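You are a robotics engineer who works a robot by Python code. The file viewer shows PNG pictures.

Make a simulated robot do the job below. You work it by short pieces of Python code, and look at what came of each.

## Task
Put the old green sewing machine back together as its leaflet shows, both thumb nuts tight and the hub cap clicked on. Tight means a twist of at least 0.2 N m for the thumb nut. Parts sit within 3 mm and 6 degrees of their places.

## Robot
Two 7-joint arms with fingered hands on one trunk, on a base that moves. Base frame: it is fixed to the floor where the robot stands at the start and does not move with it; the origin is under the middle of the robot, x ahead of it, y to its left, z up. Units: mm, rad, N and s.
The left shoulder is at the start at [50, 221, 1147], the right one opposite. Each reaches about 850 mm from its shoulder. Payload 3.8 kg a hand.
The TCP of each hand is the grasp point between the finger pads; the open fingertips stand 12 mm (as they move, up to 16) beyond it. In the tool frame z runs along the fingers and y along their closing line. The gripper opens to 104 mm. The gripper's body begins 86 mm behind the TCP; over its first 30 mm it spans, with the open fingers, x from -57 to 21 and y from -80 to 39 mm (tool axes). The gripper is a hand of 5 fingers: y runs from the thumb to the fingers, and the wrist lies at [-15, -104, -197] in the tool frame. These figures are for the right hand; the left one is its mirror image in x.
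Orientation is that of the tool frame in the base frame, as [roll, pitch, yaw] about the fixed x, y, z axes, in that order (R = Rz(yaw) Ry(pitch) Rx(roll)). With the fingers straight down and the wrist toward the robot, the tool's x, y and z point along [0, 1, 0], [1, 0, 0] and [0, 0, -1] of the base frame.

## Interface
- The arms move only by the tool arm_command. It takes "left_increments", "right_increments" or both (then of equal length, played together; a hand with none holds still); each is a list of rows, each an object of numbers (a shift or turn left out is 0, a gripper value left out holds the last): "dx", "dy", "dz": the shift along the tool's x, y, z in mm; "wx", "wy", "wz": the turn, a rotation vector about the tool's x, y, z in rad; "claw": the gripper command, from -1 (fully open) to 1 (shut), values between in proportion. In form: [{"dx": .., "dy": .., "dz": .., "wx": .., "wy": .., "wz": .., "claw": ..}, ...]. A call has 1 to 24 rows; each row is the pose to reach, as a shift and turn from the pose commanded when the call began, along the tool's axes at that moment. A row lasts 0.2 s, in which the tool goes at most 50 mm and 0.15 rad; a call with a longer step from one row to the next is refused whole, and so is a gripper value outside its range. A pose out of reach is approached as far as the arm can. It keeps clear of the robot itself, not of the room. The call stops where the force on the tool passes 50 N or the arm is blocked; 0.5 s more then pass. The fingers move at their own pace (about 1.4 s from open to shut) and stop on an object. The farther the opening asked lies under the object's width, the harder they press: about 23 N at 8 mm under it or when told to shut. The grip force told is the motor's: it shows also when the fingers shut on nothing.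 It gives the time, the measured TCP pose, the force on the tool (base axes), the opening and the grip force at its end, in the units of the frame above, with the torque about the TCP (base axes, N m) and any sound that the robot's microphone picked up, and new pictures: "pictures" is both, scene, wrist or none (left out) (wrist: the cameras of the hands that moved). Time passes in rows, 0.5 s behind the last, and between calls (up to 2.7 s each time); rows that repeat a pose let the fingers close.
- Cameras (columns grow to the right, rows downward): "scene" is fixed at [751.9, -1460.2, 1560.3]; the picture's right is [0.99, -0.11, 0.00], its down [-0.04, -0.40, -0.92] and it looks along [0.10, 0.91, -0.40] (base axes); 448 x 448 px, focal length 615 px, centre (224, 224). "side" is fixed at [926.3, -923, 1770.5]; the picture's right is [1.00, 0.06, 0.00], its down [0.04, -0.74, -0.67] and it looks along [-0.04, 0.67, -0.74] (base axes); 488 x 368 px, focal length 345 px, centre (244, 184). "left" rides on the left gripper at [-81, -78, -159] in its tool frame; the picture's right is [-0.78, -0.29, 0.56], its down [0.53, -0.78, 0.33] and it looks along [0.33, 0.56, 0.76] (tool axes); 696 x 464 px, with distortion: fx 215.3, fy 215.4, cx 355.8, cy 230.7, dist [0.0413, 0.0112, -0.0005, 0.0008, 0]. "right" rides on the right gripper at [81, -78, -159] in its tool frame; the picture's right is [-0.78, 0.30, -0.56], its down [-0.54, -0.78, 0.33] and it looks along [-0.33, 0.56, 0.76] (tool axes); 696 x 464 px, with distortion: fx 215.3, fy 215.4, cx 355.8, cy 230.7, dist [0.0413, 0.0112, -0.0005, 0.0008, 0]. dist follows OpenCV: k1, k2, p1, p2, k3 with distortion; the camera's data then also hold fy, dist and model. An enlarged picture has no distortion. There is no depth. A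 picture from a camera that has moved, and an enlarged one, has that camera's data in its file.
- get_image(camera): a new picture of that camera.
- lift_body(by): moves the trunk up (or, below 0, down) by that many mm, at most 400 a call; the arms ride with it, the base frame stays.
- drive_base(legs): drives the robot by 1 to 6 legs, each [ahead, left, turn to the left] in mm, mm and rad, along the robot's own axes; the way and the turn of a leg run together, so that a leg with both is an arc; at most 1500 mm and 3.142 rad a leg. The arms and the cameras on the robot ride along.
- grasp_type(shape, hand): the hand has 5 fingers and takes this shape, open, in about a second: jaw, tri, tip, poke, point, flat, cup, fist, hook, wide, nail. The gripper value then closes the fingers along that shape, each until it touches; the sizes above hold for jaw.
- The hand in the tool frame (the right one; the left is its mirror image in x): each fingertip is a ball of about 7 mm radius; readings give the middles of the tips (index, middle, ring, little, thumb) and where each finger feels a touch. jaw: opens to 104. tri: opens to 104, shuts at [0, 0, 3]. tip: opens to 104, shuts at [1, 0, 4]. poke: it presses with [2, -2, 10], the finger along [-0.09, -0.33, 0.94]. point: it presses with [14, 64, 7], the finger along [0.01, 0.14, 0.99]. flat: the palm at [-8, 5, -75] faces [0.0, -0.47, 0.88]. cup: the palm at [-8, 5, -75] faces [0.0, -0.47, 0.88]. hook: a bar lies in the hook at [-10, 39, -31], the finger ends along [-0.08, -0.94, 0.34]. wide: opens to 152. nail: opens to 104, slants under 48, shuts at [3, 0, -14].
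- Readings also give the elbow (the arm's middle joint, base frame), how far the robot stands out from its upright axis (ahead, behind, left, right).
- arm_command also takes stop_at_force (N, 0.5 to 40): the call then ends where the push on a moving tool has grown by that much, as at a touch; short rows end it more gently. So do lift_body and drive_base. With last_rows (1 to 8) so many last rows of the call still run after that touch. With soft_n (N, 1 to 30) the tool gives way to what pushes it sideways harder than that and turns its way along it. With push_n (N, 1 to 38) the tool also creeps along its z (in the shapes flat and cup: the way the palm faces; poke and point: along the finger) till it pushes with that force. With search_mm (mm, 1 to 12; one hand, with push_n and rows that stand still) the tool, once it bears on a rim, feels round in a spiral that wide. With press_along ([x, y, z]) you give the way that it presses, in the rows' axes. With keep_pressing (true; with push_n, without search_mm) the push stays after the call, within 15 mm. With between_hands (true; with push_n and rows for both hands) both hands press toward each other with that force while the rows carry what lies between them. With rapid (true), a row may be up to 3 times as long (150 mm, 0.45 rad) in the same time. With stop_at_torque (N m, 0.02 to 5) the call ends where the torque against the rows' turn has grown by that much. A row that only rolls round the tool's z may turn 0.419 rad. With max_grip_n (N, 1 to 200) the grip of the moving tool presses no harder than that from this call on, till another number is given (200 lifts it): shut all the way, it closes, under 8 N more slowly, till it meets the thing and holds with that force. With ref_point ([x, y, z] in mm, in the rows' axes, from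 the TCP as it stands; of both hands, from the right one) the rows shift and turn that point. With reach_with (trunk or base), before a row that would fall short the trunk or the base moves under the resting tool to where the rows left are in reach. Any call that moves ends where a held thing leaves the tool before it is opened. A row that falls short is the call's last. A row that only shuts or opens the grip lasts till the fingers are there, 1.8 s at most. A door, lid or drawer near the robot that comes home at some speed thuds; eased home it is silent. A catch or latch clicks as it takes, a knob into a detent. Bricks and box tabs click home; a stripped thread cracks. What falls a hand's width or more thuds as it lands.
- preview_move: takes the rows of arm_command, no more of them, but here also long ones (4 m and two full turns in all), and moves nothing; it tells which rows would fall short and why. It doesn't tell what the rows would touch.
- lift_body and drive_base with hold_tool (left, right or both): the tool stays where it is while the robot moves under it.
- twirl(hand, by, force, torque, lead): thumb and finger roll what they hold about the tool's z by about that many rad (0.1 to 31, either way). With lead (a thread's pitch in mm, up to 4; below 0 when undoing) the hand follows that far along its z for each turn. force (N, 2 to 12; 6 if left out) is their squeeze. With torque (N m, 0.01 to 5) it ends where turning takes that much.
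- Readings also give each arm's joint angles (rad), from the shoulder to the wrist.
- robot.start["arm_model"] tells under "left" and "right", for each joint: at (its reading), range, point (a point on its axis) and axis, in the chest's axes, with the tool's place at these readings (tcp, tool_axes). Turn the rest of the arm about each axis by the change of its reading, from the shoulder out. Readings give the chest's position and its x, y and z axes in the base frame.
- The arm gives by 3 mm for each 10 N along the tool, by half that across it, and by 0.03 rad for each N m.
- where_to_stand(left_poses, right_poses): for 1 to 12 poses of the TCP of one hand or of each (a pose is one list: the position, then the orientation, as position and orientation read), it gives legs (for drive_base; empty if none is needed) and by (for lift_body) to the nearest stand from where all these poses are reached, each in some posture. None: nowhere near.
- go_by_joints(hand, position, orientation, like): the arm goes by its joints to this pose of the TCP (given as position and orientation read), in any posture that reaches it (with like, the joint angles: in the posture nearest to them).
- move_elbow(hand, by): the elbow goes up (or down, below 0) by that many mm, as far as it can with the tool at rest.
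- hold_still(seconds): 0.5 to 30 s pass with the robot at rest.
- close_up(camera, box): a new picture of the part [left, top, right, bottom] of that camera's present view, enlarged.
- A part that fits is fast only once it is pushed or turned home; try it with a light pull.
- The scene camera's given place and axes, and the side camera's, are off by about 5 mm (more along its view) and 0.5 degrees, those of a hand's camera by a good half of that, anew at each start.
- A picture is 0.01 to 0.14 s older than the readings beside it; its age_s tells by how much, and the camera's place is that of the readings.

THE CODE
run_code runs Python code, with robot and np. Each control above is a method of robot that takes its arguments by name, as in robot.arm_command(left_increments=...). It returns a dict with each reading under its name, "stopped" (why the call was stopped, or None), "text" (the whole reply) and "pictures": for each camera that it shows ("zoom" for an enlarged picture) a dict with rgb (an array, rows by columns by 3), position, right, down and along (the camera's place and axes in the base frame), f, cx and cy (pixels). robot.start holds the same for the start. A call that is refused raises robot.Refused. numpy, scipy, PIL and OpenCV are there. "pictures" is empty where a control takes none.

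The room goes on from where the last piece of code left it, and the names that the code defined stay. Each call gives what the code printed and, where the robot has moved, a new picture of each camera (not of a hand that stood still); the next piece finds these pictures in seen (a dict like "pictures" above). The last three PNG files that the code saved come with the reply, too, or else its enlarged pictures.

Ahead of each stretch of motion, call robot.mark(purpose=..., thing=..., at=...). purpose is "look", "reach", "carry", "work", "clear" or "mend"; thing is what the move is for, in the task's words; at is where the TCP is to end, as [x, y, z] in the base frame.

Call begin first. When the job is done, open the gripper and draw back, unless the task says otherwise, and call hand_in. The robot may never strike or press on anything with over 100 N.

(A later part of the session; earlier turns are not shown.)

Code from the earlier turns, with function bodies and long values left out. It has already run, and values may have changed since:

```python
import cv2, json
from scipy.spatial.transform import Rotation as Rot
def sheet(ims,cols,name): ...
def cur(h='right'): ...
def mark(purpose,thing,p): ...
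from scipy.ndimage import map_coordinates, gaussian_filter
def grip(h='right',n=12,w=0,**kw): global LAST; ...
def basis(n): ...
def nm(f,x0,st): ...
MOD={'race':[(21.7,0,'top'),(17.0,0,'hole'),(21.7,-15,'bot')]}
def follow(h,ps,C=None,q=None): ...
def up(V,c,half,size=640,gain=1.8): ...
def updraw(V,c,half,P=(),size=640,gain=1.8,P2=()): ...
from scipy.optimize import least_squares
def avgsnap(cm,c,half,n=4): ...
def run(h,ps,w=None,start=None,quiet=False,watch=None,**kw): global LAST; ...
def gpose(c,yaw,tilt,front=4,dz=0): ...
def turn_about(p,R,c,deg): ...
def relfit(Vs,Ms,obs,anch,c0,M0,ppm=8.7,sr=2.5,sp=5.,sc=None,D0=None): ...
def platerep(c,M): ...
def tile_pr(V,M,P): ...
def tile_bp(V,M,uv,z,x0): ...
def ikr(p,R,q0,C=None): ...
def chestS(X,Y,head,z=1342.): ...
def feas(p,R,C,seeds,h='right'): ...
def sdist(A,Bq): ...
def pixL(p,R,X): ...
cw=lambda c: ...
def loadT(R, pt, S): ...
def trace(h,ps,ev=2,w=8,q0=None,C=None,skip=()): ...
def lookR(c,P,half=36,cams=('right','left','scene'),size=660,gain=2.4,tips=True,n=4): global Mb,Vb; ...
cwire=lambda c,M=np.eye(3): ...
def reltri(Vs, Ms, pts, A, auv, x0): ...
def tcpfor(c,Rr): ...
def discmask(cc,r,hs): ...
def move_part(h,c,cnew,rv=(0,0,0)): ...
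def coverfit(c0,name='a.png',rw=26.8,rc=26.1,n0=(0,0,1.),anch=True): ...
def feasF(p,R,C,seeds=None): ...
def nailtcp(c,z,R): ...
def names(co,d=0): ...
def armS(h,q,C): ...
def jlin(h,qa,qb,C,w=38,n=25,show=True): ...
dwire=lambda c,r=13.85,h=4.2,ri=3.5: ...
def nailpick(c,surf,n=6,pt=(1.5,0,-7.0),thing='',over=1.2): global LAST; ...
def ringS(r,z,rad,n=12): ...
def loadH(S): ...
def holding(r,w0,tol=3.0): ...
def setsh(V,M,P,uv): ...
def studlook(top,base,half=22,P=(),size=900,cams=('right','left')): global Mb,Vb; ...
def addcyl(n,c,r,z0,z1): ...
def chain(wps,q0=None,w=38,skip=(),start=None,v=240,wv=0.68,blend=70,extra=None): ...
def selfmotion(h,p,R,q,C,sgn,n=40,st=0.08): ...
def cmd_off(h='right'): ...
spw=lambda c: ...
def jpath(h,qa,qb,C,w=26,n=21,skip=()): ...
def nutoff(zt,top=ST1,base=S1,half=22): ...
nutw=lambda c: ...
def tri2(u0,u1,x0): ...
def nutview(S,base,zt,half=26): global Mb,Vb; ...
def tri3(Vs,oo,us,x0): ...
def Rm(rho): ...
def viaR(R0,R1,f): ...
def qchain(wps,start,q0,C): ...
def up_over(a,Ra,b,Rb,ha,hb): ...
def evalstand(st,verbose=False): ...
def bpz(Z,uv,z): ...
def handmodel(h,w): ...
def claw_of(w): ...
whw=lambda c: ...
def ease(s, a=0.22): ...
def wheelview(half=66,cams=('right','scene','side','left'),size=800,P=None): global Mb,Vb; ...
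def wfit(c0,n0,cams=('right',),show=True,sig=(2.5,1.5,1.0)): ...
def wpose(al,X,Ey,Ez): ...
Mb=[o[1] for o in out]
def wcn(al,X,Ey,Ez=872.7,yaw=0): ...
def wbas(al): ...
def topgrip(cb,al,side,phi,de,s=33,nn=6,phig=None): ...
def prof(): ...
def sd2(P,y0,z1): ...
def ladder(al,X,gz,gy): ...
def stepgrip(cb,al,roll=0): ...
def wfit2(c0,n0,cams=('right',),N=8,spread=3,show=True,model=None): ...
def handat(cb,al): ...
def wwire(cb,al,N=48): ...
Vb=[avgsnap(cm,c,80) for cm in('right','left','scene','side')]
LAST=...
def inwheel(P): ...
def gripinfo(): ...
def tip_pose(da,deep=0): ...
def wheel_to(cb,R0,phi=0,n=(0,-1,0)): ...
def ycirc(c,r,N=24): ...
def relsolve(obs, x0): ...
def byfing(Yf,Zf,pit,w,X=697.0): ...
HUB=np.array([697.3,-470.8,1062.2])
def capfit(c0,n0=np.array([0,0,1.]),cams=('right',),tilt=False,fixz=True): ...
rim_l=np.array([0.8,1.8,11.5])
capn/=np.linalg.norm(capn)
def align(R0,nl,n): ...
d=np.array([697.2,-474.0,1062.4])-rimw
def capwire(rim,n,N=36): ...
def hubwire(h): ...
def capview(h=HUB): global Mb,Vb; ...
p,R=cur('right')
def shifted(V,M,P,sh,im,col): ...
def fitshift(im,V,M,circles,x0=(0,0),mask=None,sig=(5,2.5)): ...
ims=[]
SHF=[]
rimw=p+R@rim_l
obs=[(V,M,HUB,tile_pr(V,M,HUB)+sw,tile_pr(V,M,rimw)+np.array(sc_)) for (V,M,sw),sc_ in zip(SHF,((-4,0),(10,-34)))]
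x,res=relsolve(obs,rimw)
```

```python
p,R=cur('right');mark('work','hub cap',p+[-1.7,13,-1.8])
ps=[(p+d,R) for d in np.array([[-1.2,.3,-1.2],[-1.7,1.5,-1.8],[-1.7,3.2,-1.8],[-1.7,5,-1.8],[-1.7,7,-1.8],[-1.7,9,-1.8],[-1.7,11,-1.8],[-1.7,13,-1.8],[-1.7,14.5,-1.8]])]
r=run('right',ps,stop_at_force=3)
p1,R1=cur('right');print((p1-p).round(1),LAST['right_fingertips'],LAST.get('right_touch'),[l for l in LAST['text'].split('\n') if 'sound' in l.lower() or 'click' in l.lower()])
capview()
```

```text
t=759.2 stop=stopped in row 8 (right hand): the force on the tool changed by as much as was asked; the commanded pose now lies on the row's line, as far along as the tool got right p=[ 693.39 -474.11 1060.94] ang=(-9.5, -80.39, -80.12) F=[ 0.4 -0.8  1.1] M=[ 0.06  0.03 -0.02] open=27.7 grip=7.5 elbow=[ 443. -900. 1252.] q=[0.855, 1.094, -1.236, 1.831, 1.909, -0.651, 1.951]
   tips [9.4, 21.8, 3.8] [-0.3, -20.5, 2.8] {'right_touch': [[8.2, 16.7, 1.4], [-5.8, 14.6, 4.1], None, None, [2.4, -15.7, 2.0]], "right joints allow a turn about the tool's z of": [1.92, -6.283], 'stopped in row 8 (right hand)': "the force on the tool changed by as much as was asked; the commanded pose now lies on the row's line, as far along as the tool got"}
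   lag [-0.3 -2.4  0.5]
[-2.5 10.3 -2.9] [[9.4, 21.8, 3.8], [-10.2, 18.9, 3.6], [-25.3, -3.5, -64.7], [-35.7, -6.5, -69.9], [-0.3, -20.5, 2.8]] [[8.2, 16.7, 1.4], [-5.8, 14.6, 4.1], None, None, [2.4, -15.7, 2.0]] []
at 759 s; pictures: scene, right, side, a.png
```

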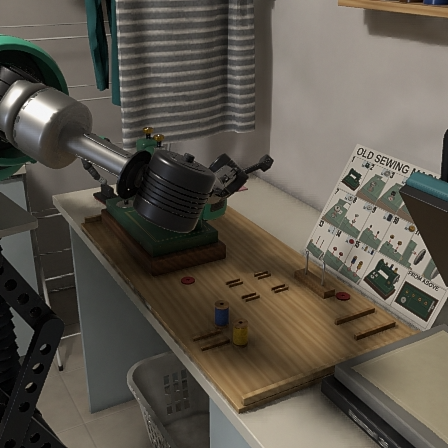

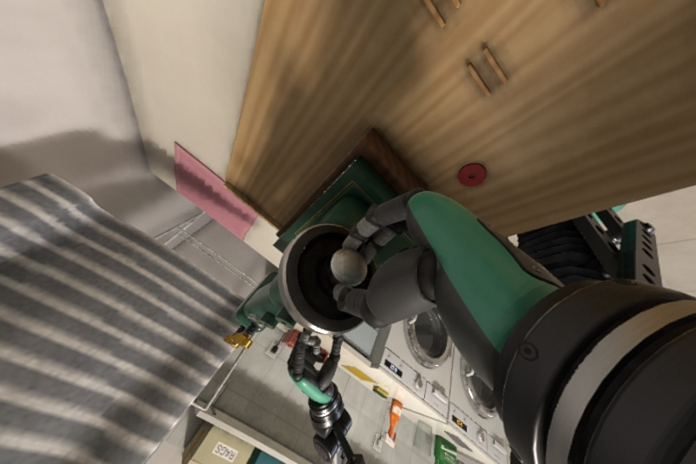

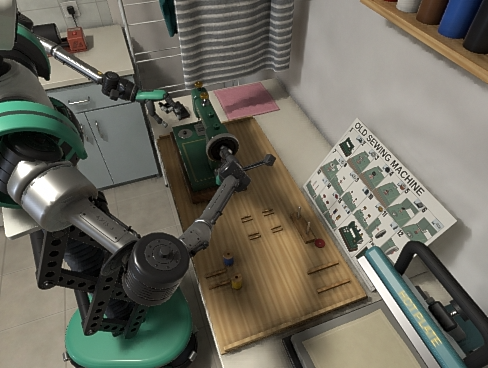

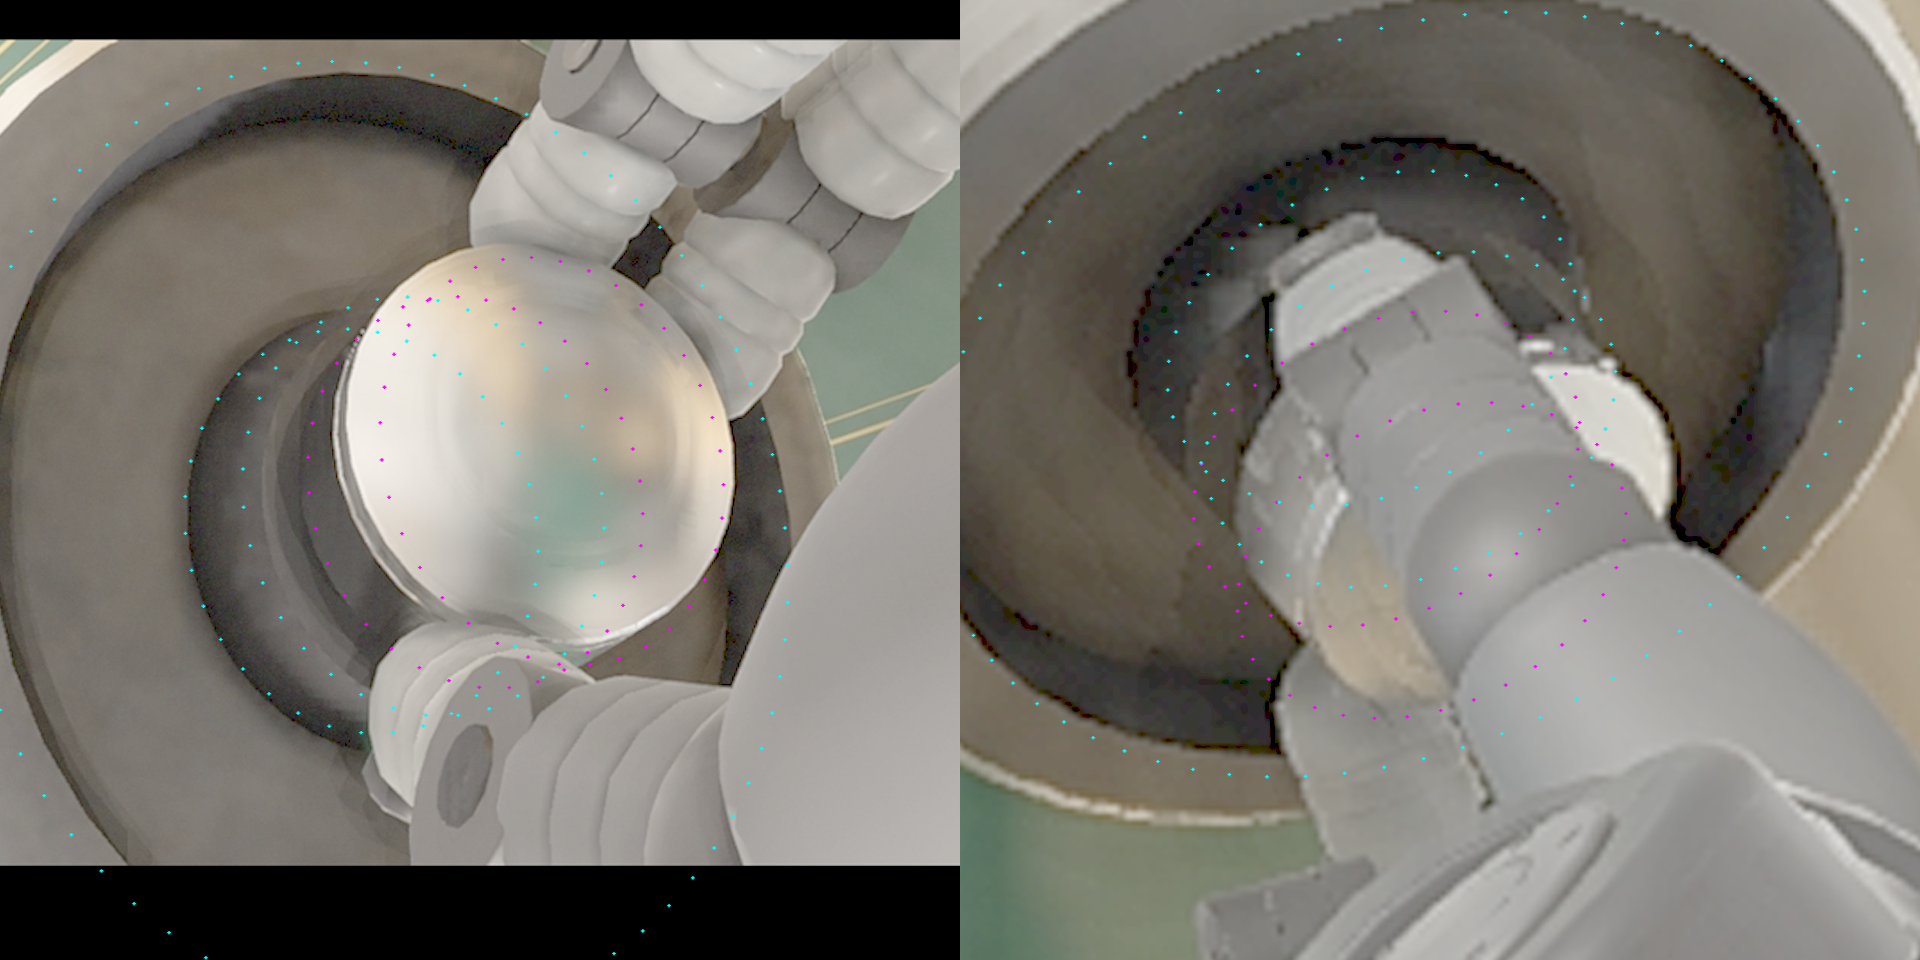

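```python
p,R=cur('right')
def hubshifts():
    out=[]
    for V,x0w,mk in zip(Vb,((14,6),(-19,-22)),(lambda uv:(uv[:,0]<270)|((uv[:,1]<120)&(uv[:,0]<480))|((uv[:,0]>760)&(uv[:,1]>440)&(uv[:,1]<540)),lambda uv:(uv[:,0]<250)|(uv[:,1]<200)|((uv[:,0]>780)&(uv[:,1]<520)))):
        im,M=up(V,HUB+[0,2,0],40,960,2.8)
        sw=fitshift(im,V,M,[ycirc(HUB+[0,9.8,0],18,90),ycirc(HUB+[0,20.6,0],18,90)-[0,-1.2,0],ycirc(HUB+[0,12.1,0],40.5,160)],x0w,mk);out.append((V,M,sw,im))
    return out
SHF=hubshifts();print([s[2].round(1) for s in SHF])
def circ3(c,n,r,N=200):
    a,b,_=basis(n);t=np.linspace(0,2*np.pi,N,endpoint=False);return c+r*(np.cos(t)[:,None]*a+np.sin(t)[:,None]*b)
def capsolve(pts,x0):
    # pts: list of (view index, depth below top edge, [uv...])
    def un(x): n=np.array([x[3],-1,x[4]]);return x[:3],n/np.linalg.norm(n)
    def f(x):
        c,n=un(x);o=[]
        for k,dz,uvs in pts:
            V,M,sw,_=SHF[k];C=tile_pr(V,M,circ3(c-dz*n,n,17,1500))+sw
            o+=[np.linalg.norm(C-np.array(u),axis=1).min() for u in uvs]
        return np.array(o)
    s=least_squares(f,x0,diff_step=None,x_scale=[1,1,1,.05,.05],jac='3-point');c,n=un(s.x);print('top',(c-HUB).round(1),'rim',(c-12*n-HUB).round(1),'tilt',np.degrees(n[[0,2]]).round(1),np.abs(s.fun).max().round(1))
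    ims=[]
    for V,M,sw,im in SHF:
        im=im.copy();shifted(V,M,capwire(c-12*n,n,48),sw,im,(255,0,255));shifted(V,M,ycirc(HUB,12,36),sw,im,(0,255,255));ims.append(im)
    sheet(ims,2,'a.png');return c,n
c_,n_=capsolve([(0,0,[(347,420),(380,308),(490,244),(612,268),(690,350),(735,465),(705,572),(590,642),(480,618),(380,528)]),(0,12,[(302,480),(335,590)]),(1,0,[(712,470),(690,400),(640,366),(350,610),(385,520),(380,680),(440,707)]),(1,12,[(277,510),(290,440)])],[697,-474,1062,.15,0])
```

```text
[array([9.6, 6.7]), array([-22.1, -23.9])]
top [ 2.4 -9.5 -0.3] rim [-0.1  2.2  0. ] tilt [12.3 -1.7] 11.5
at 759 s; pictures: a.png
```

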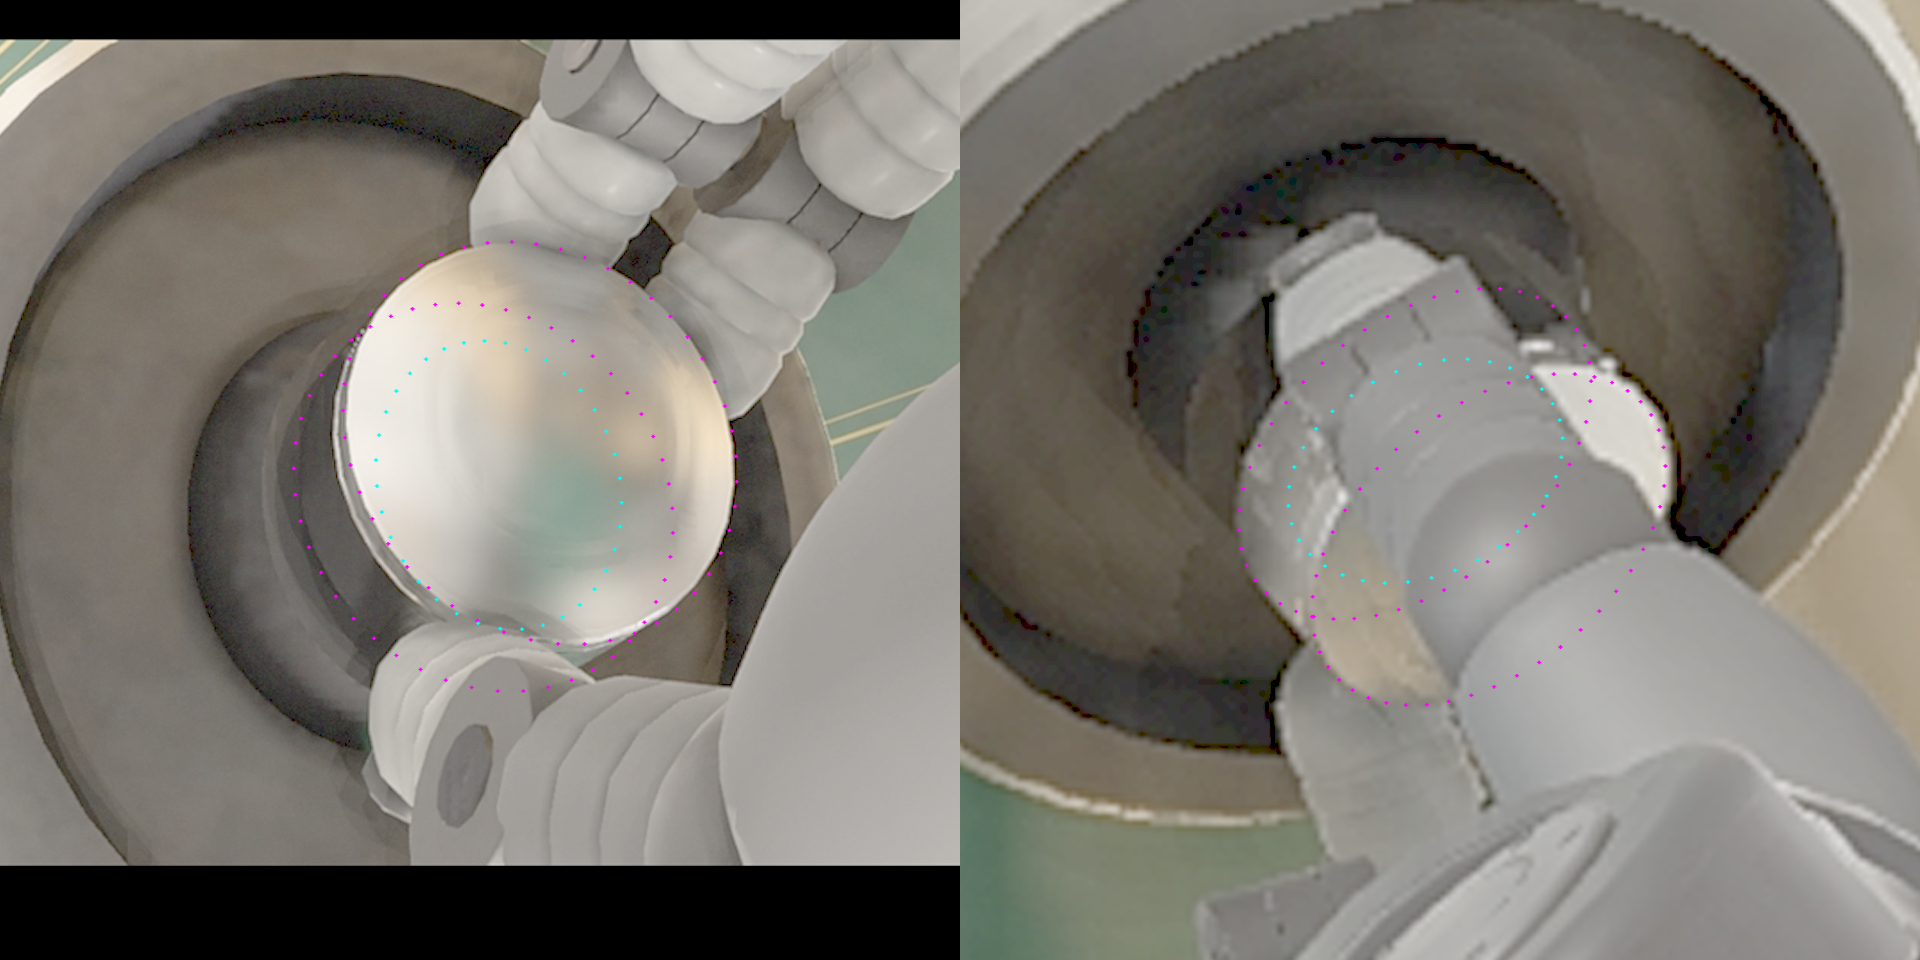

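```python
p,R=cur('right');piv=p+[-12.7,9.5,-2]
def lev(a,d):
    Rz=Rot.from_euler('z',-a,degrees=True).as_matrix();return piv+Rz@(p-piv)+d,Rz@R
ps=[(p,R)]+[lev(a,np.array(d)) for a,d in((2,[-.4,0,0]),(5,[-.8,.2,0]),(8,[-1.1,.5,0]),(10.5,[-1.2,.9,0]),(11.5,[-1.2,1.3,0]))]
print(follow('right',ps)[-1].round(2))
r=run('right',ps,max_grip_n=14)
p1,R1=cur('right');print((p1-p).round(1),LAST['right_fingertips'],LAST.get('right_touch'),[l for l in LAST['text'].split('\n') if 'sound' in l.lower() or 'click' in l.lower()])
Vb=[avgsnap(cm,HUB,50) for cm in('right','side')];SHF=hubshifts();print([s[2].round(1) for s in SHF]);sheet([s[3] for s in SHF],2,'a.png')
```

```text
[ 0.88  1.16 -1.33  1.98  1.57 -0.45  2.41]
t=760.9 stop=None right p=[ 691.68 -476.75 1061.63] ang=(-20.87, -80.74, -79.95) F=[ 1.6  1.3 -0.6] M=[ 0.01 -0.01 -0.05] open=26.8 grip=10.4 elbow=[ 429. -915. 1260.] q=[0.873, 1.164, -1.323, 1.991, 1.545, -0.45, 2.435]
   tips [8.9, 20.9, 4.1] [-0.3, -20.5, 2.8] {'right_touch': [[7.9, 17.3, 2.1], [-6.1, 13.9, 4.3], None, None, [1.2, -15.5, 2.9]], "right joints allow a turn about the tool's z of": [1.92, -0.175]}
   lag [-1.3 -0.8 -0.1]
[-1.7 -2.6  0.7] [[8.9, 20.9, 4.1], [-10.1, 18.2, 3.4], [-25.3, -3.5, -64.7], [-35.7, -6.5, -69.9], [-0.3, -20.5, 2.8]] [[7.9, 17.3, 2.1], [-6.1, 13.9, 4.3], None, None, [1.2, -15.5, 2.9]] []
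[array([11.7, -4.5]), array([-23.1, -23.3])]
at 761 s; pictures: scene, right, side, a.png
```

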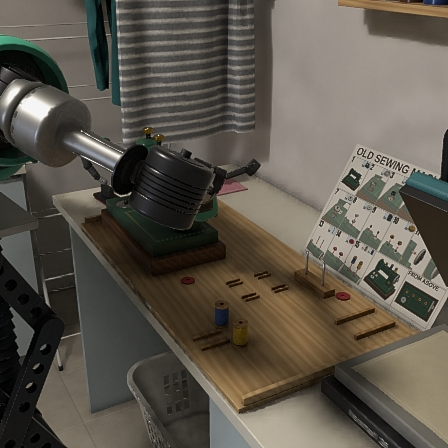

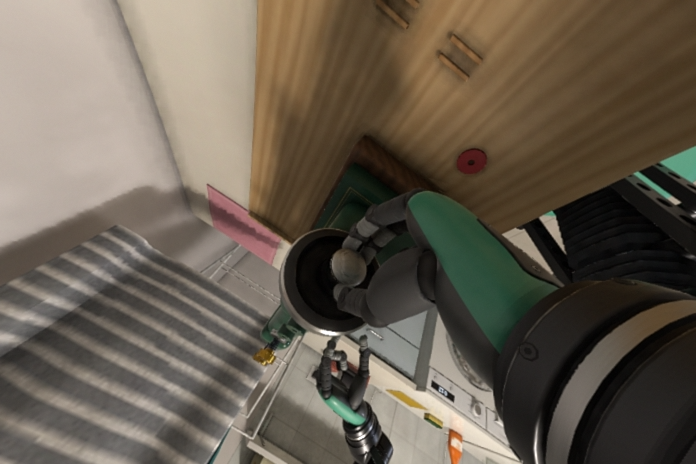

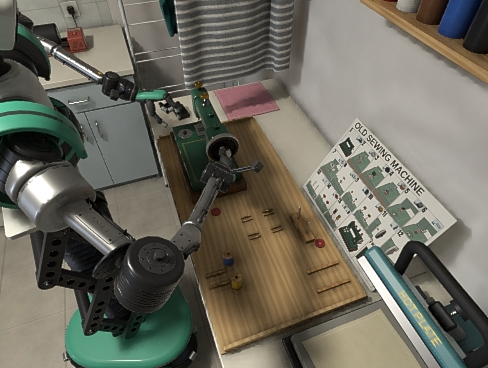

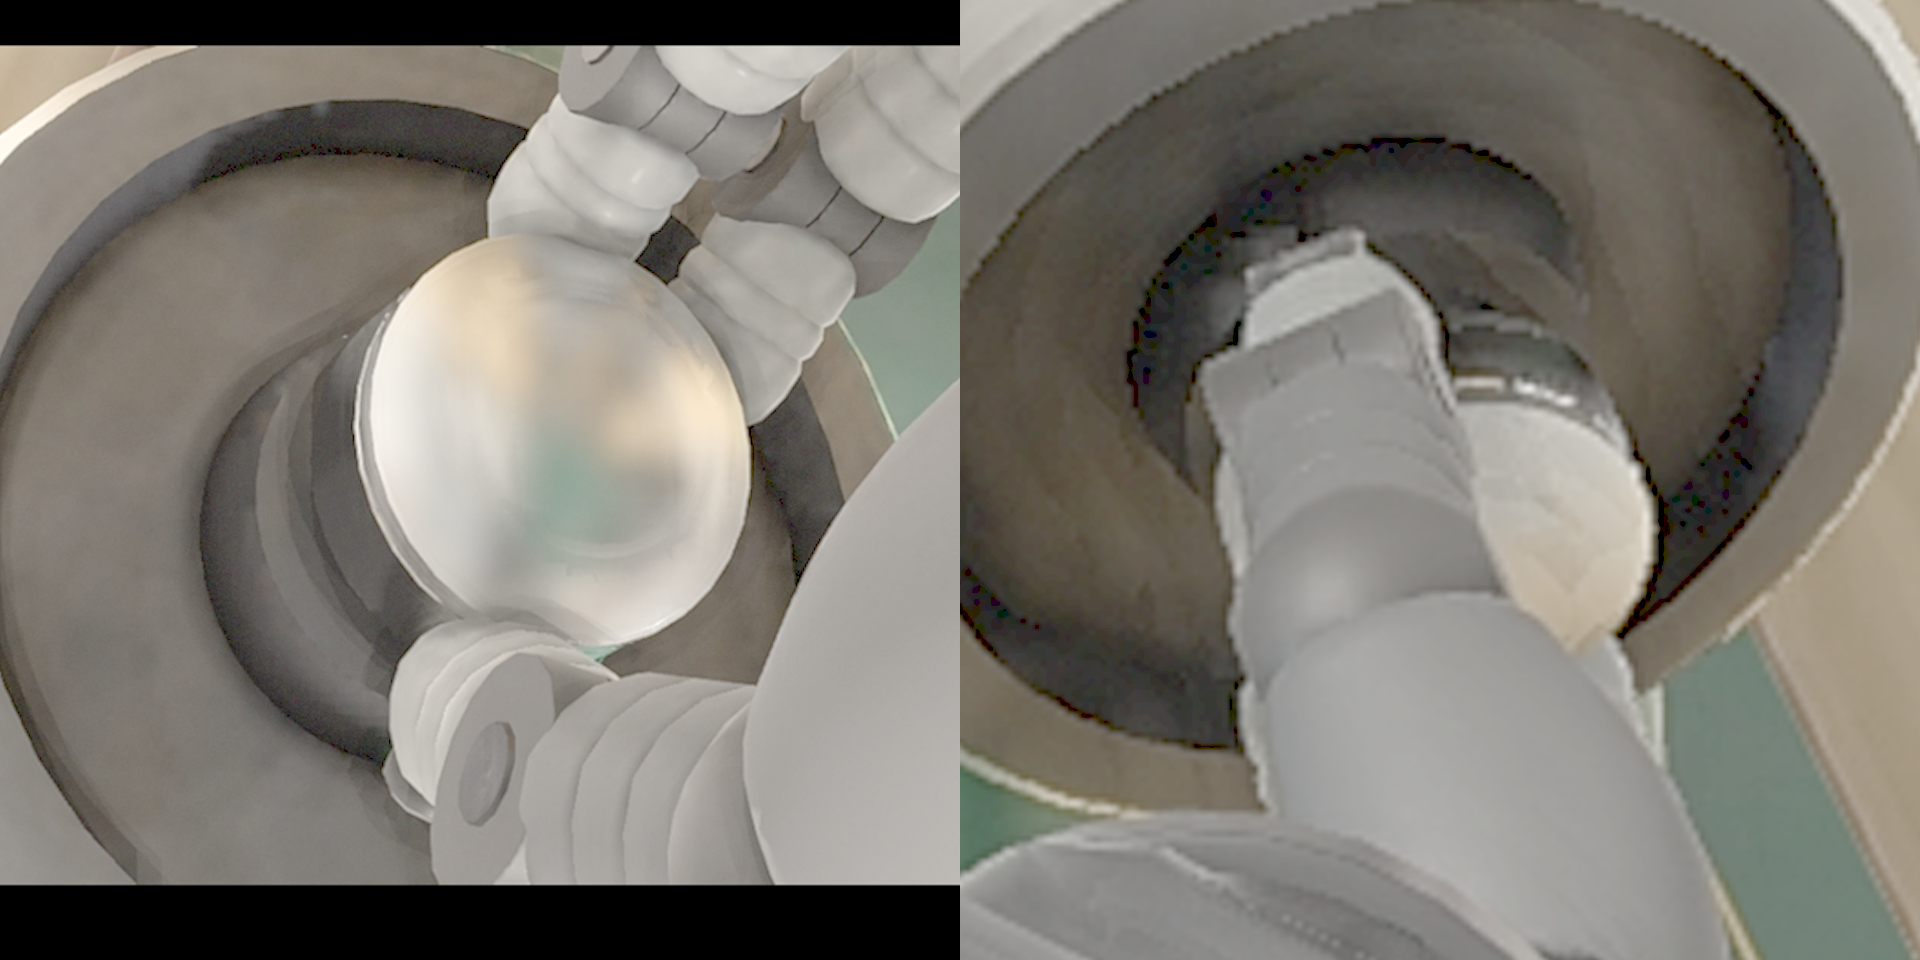

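```python
c_,n_=capsolve([(0,0,[(370,420),(400,305),(515,234),(637,261),(712,345),(751,455),(725,565),(612,646),(490,612),(402,530)]),(0,12,[(311,470),(345,578),(325,380)]),(1,0,[(693,530),(670,455),(610,412),(540,400),(675,600)]),(1,12,[(257,490),(590,335),(530,310)])],[697,-478,1062,.0,0])
```

```text
top [ -1.3 -11.3   0.1] rim [-0.4  0.7  0.1] tilt [-4.5  0.2] 6.5
at 761 s; pictures: a.png
```

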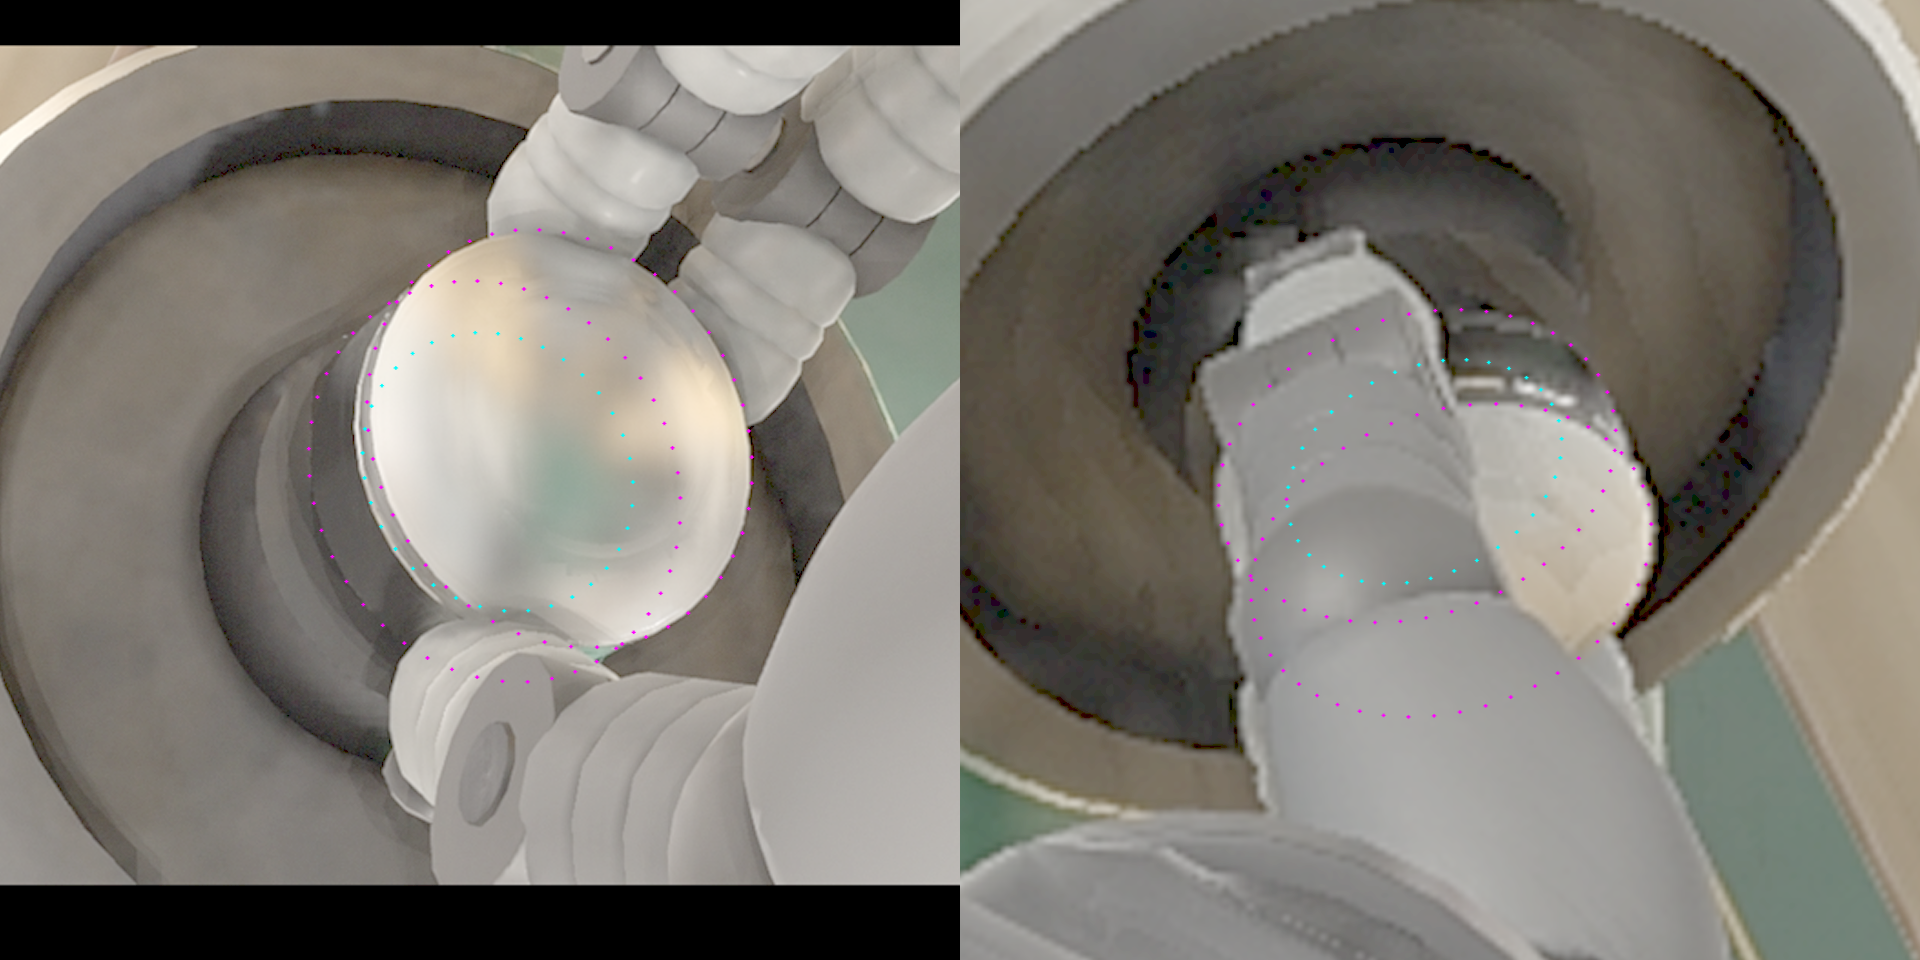

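```python
p,R=cur('right');piv=p+[-9,12,-2]
ps=[lev(a,np.array(d)) for a,d in((-1.5,[0,.8,0]),(-3,[.2,2,0]),(-3.5,[.4,3.6,0]),(-3.5,[.5,5.5,0]),(-3.5,[.5,7.5,0]),(-3.5,[.5,9.5,0]),(-3.5,[.5,11,0]))]
r=run('right',ps,stop_at_force=6)
def snd(): return [l for l in LAST['text'].split('\n') if any(k in l.lower() for k in('sound','click','thud','crack','heard','microphone'))]
p1,R1=cur('right');print((p1-p).round(1),LAST['right_fingertips'],LAST.get('right_touch'),snd())
Vb=[avgsnap(cm,HUB,50) for cm in('right','side')];SHF=hubshifts();print([s[2].round(1) for s in SHF]);sheet([s[3] for s in SHF],2,'a.png')
```

```text
t=762.8 stop=None right p=[ 692.67 -468.5  1061.58] ang=(-17.73, -80.43, -80.2) F=[ 0.3 -4.8 -0.6] M=[ 0.04 -0.06  0.01] open=26.6 grip=14.2 elbow=[ 438. -909. 1257.] q=[0.876, 1.124, -1.306, 1.944, 1.648, -0.501, 2.304]
   tips [8.7, 20.5, 3.1] [-1.6, -20.0, 3.6] {'right_touch': [[8.2, 17.2, 2.1], [-5.1, 14.8, 5.1], None, None, [1.2, -15.7, 2.8]], "right joints allow a turn about the tool's z of": [1.92, -0.349]}
   lag [-1.4  2.6 -0.2]
[ 1.   8.3 -0. ] [[8.7, 20.5, 3.1], [-9.0, 18.5, 2.5], [-25.3, -3.5, -64.7], [-35.7, -6.5, -69.9], [-1.6, -20.0, 3.6]] [[8.2, 17.2, 2.1], [-5.1, 14.8, 5.1], None, None, [1.2, -15.7, 2.8]] []
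[array([ 6.6, -3.3]), array([-18., -22.])]
at 763 s; pictures: scene, right, side, a.png
```

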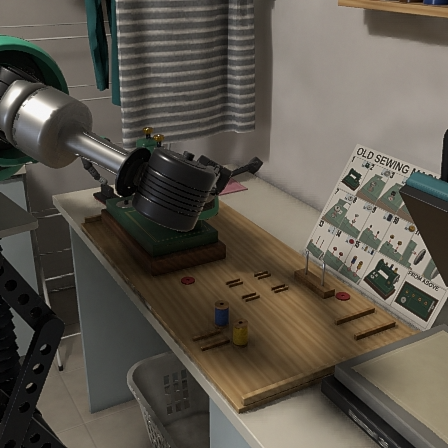

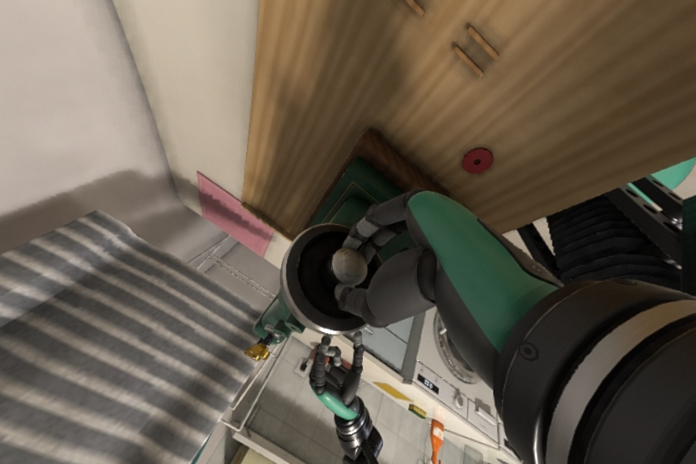

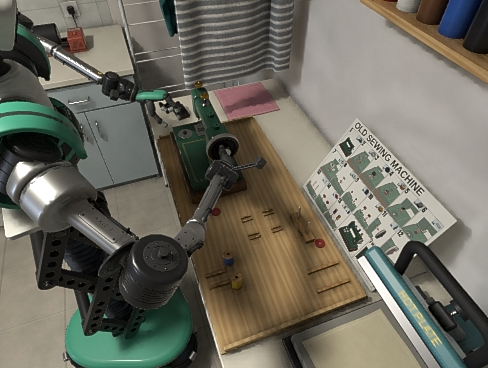

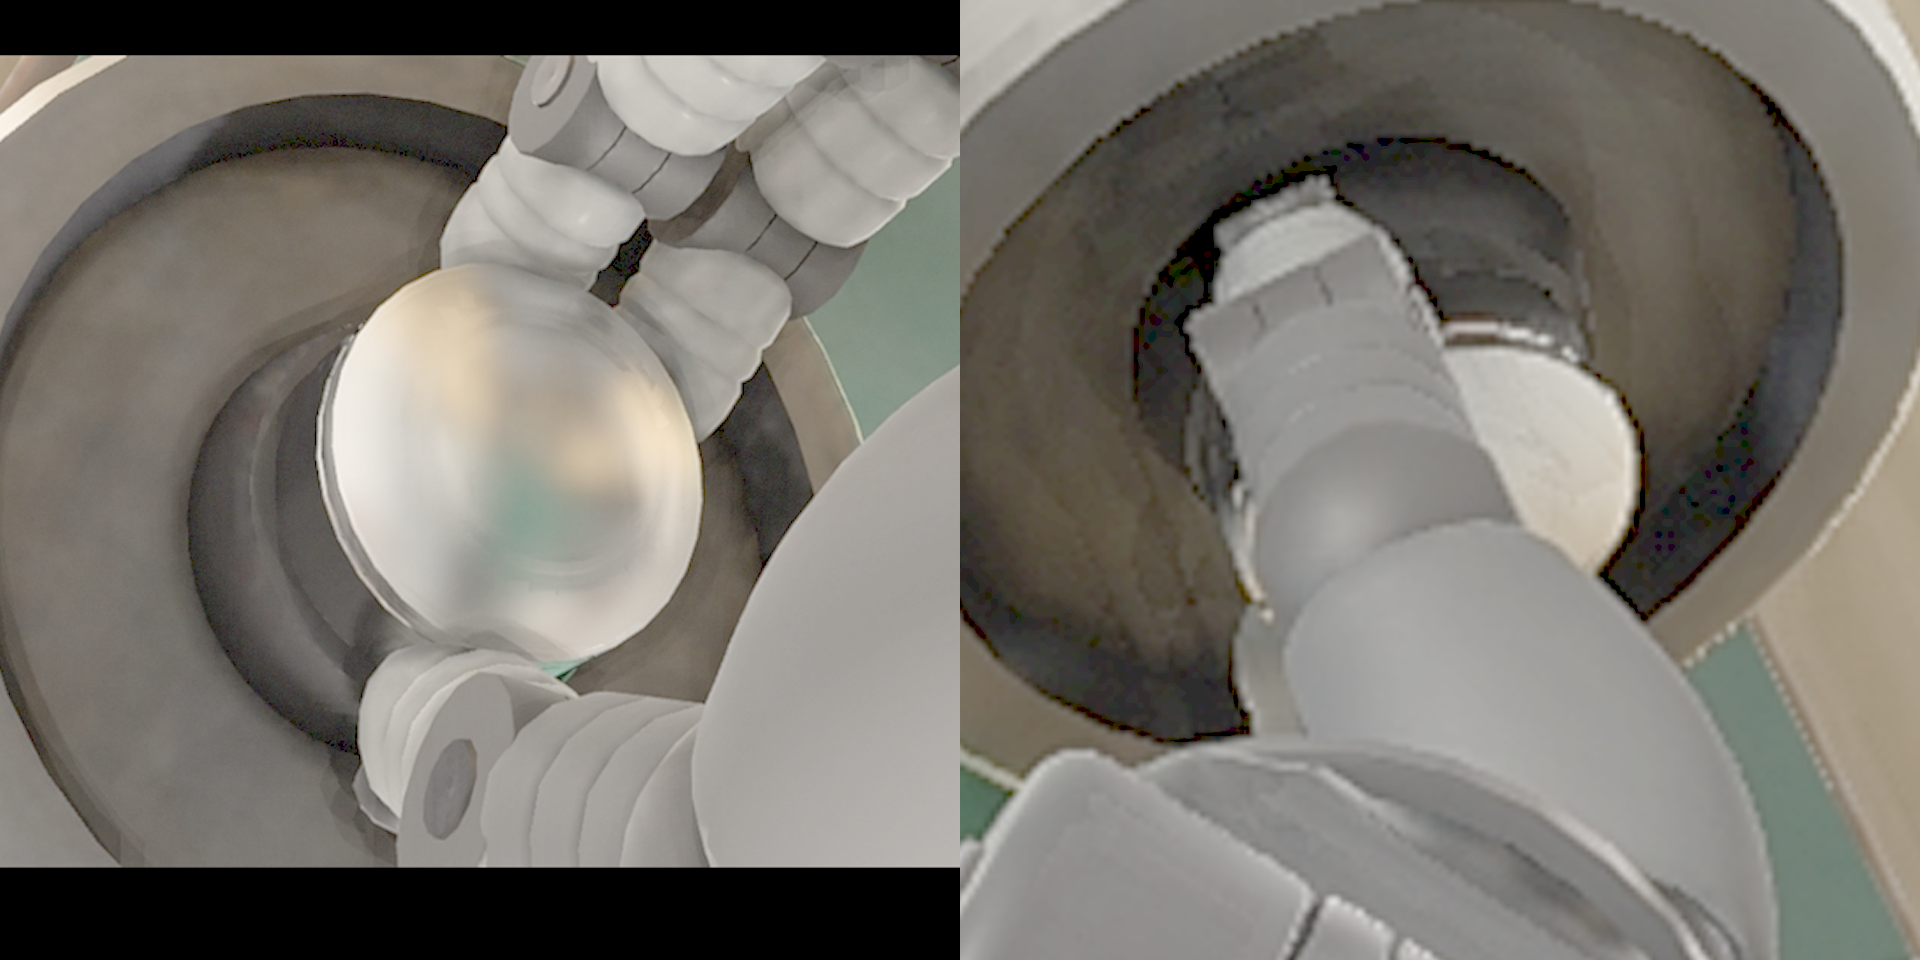

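```python
c_,n_=capsolve([(0,0,[(332,440),(362,328),(470,264),(590,293),(662,378),(703,490),(672,600),(555,661),(440,630),(362,550)]),(0,12,[(275,480),(305,595),(290,385)]),(1,0,[(680,470),(655,395),(590,357),(510,345),(660,548)]),(1,12,[(575,290),(500,268)])],[697,-474,1062,.0,0]);print(LAST['text'])
```

```text
top [-0.3 -4.6  0. ] rim [0.1 7.4 0. ] tilt [-1.8 -0.1] 10.7
clock: 762.8
left_position: [622.7, 24.4, 1039.7]
left_orientation: [2.69, 0.352, 1.76]
left_wrist_force: [0.4, 0.9, -0.5]
left_torque: [0.03, 0.02, -0.01]
left_opening: 39.2
left_finger_force: 0.0
left_shape: tip
left_fingertips: [[0.3, 27.3, 4.3], [9.4, -3.9, -47.1], [24.6, -6.3, -54.9], [35.9, -8.3, -62.1], [0.8, -28.2, 2.9]]
left_joint angles: [0.346, 1.487, -0.998, 2.292, -0.379, -0.295, 1.948]
left_elbow: [146.3, 110.7, 1305.7]
right_position: [821.4, -154.9, 1059.7]
right_orientation: [-1.6, -0.17, 0.268]
right_wrist_force: [2.2, -4.3, -0.6]
right_torque: [0.06, -0.04, 0.01]
right_opening: 26.6
right_finger_force: 14.2
right_shape: tri
right_fingertips: [[8.7, 20.5, 3.1], [-9.0, 18.5, 2.5], [-25.3, -3.5, -64.7], [-35.7, -6.5, -69.9], [-1.6, -20.0, 3.6]]
right_touch: [[8.2, 17.2, 2.1], [-5.1, 14.8, 5.1], -, -, [1.2, -15.7, 2.8]]
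right_joint angles: [0.876, 1.124, -1.306, 1.944, 1.648, -0.501, 2.304]
right_elbow: [763.4, -659.1, 1256.8]
right joints allow a turn about the tool's z of: [1.92, -0.349]
trunk travel left (down, up): [-417.0, 40.0]
robot x, y, heading: [391.8, -336.1, 0.584]
stands out: [481.0, 370.0, 578.0, 545.0]
chest position: [367.8, -354.2, 1346.6]
chest axes: [[0.8349, 0.5504, -0.005], [-0.5504, 0.8349, 0.0009], [0.0046, 0.002, 1.0]]
at 763 s; pictures: a.png
```

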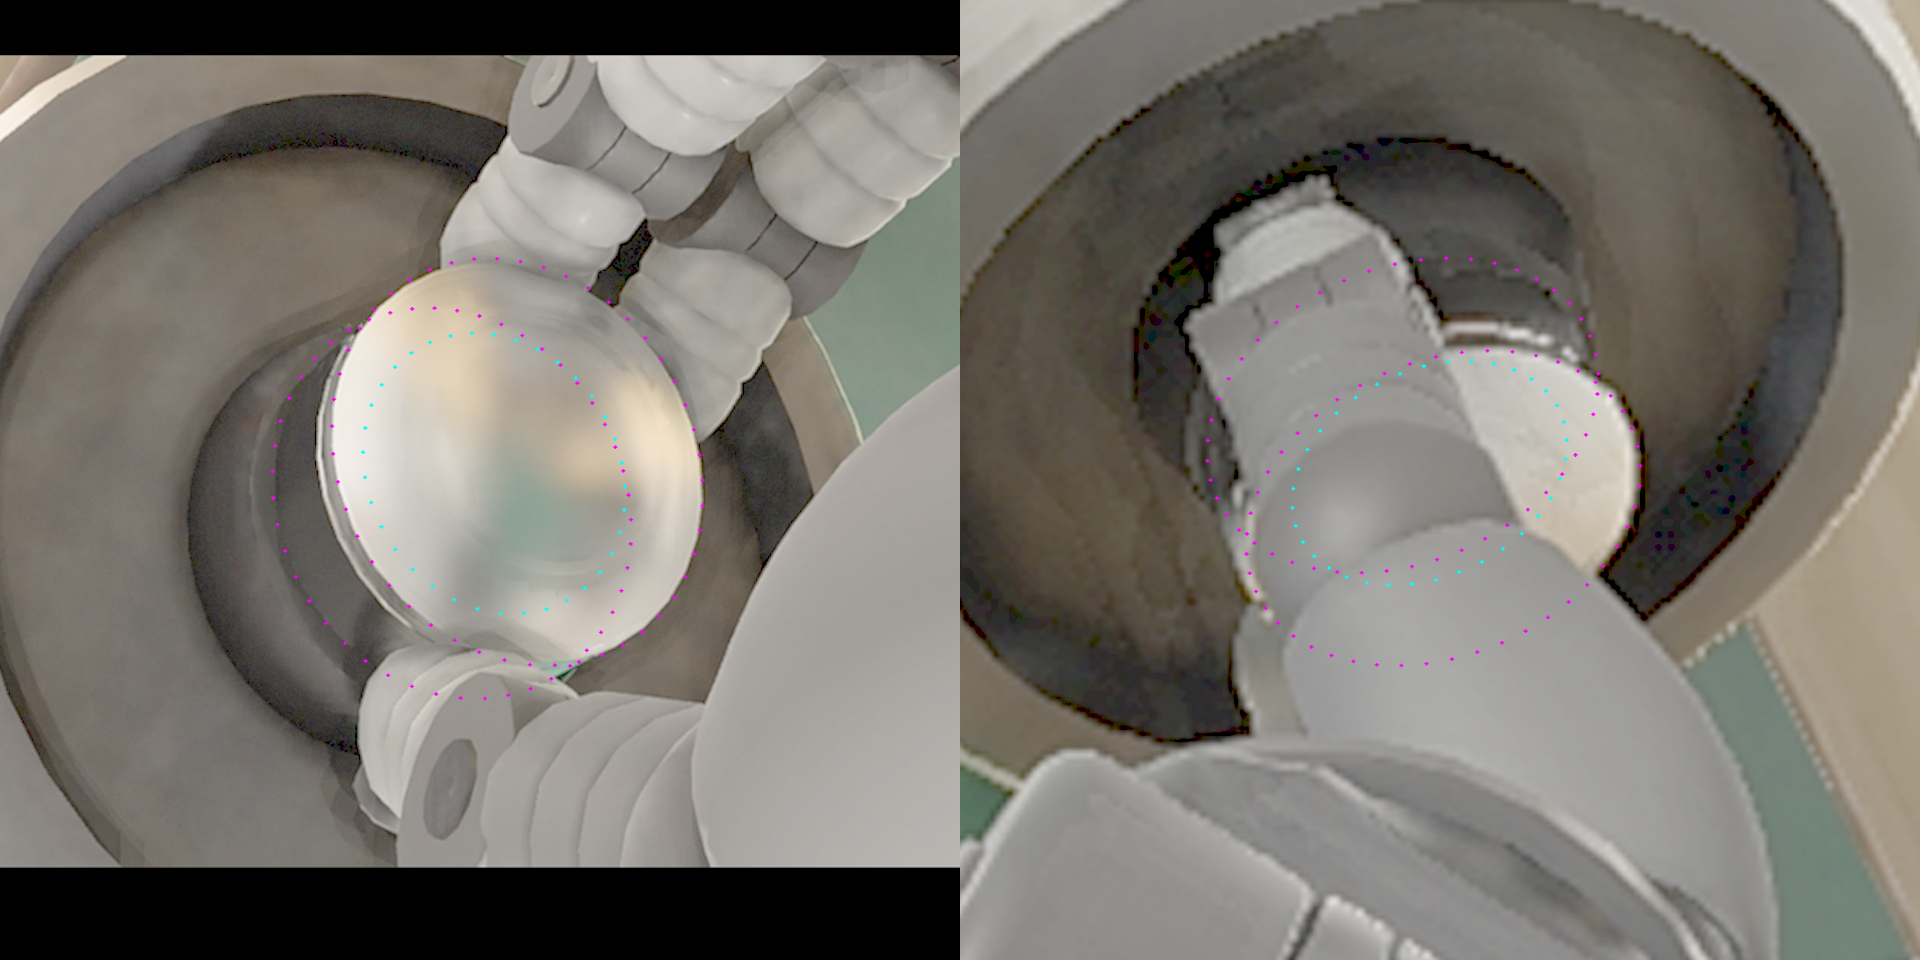

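```python
p,R=cur('right');grip('right',200)
p,R=cur('right');ps=[(p+[0,d,0],R) for d in(1.2,2.8,4.5,6.2,8,9.5)]
r=run('right',ps,stop_at_force=16)
p1,R1=cur('right');print((p1-p).round(1),LAST['right_fingertips'],LAST.get('right_touch'),snd())
Vb=[avgsnap(cm,HUB,50) for cm in('right','side')];SHF=hubshifts();print([s[2].round(1) for s in SHF]);sheet([s[3] for s in SHF],2,'a.png')
```

```text
t=763.4 stop=None right p=[ 692.16 -468.36 1061.66] ang=(-18.04, -80.06, -80.16) F=[-1.5 -5.   0.3] M=[ 0.   -0.02 -0.01] open=25.0 grip=22.6 elbow=[ 438. -909. 1257.] q=[0.878, 1.124, -1.306, 1.946, 1.644, -0.503, 2.307]
   tips [8.7, 20.5, 3.1] [-1.3, -19.3, 1.6] {'right_mean force': [2.22, -5.47, -0.25], 'right_touch': [[7.8, 16.5, 3.6], [-4.9, 15.7, 6.9], None, None, [1.0, -14.7, 2.9]], "right joints allow a turn about the tool's z of": [1.92, -0.349]}
   lag [-0.8  2.4 -0.3]
t=765.0 stop=None right p=[ 691.8  -464.17 1060.53] ang=(-18.87, -79.37, -79.89) F=[ -3.4 -15.    2.1] M=[-0.05 -0.04  0.02] open=24.3 grip=22.8 elbow=[ 442. -902. 1255.] q=[0.883, 1.11, -1.311, 1.944, 1.611, -0.503, 2.342]
   tips [9.3, 20.1, 3.2] [-0.6, -20.3, 3.0] {'right_touch': [[8.0, 16.2, 3.3], [-6.7, 14.3, 8.4], None, None, [0.0, -16.5, 2.8]], "right joints allow a turn about the tool's z of": [1.92, -6.283], 'heard': 'snap'}
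   lag [-0.6  7.3  0.8]
[-0.4  4.2 -1.1] [[9.3, 20.1, 3.2], [-10.2, 17.0, 2.6], [-25.3, -3.5, -64.7], [-37.2, -6.7, -70.6], [-0.6, -20.3, 3.0]] [[8.0, 16.2, 3.3], [-6.7, 14.3, 8.4], None, None, [0.0, -16.5, 2.8]] ['heard: snap']
[array([17.4, -4. ]), array([-18.4, -24.3])]
at 765 s; pictures: scene, right, side, a.png
```

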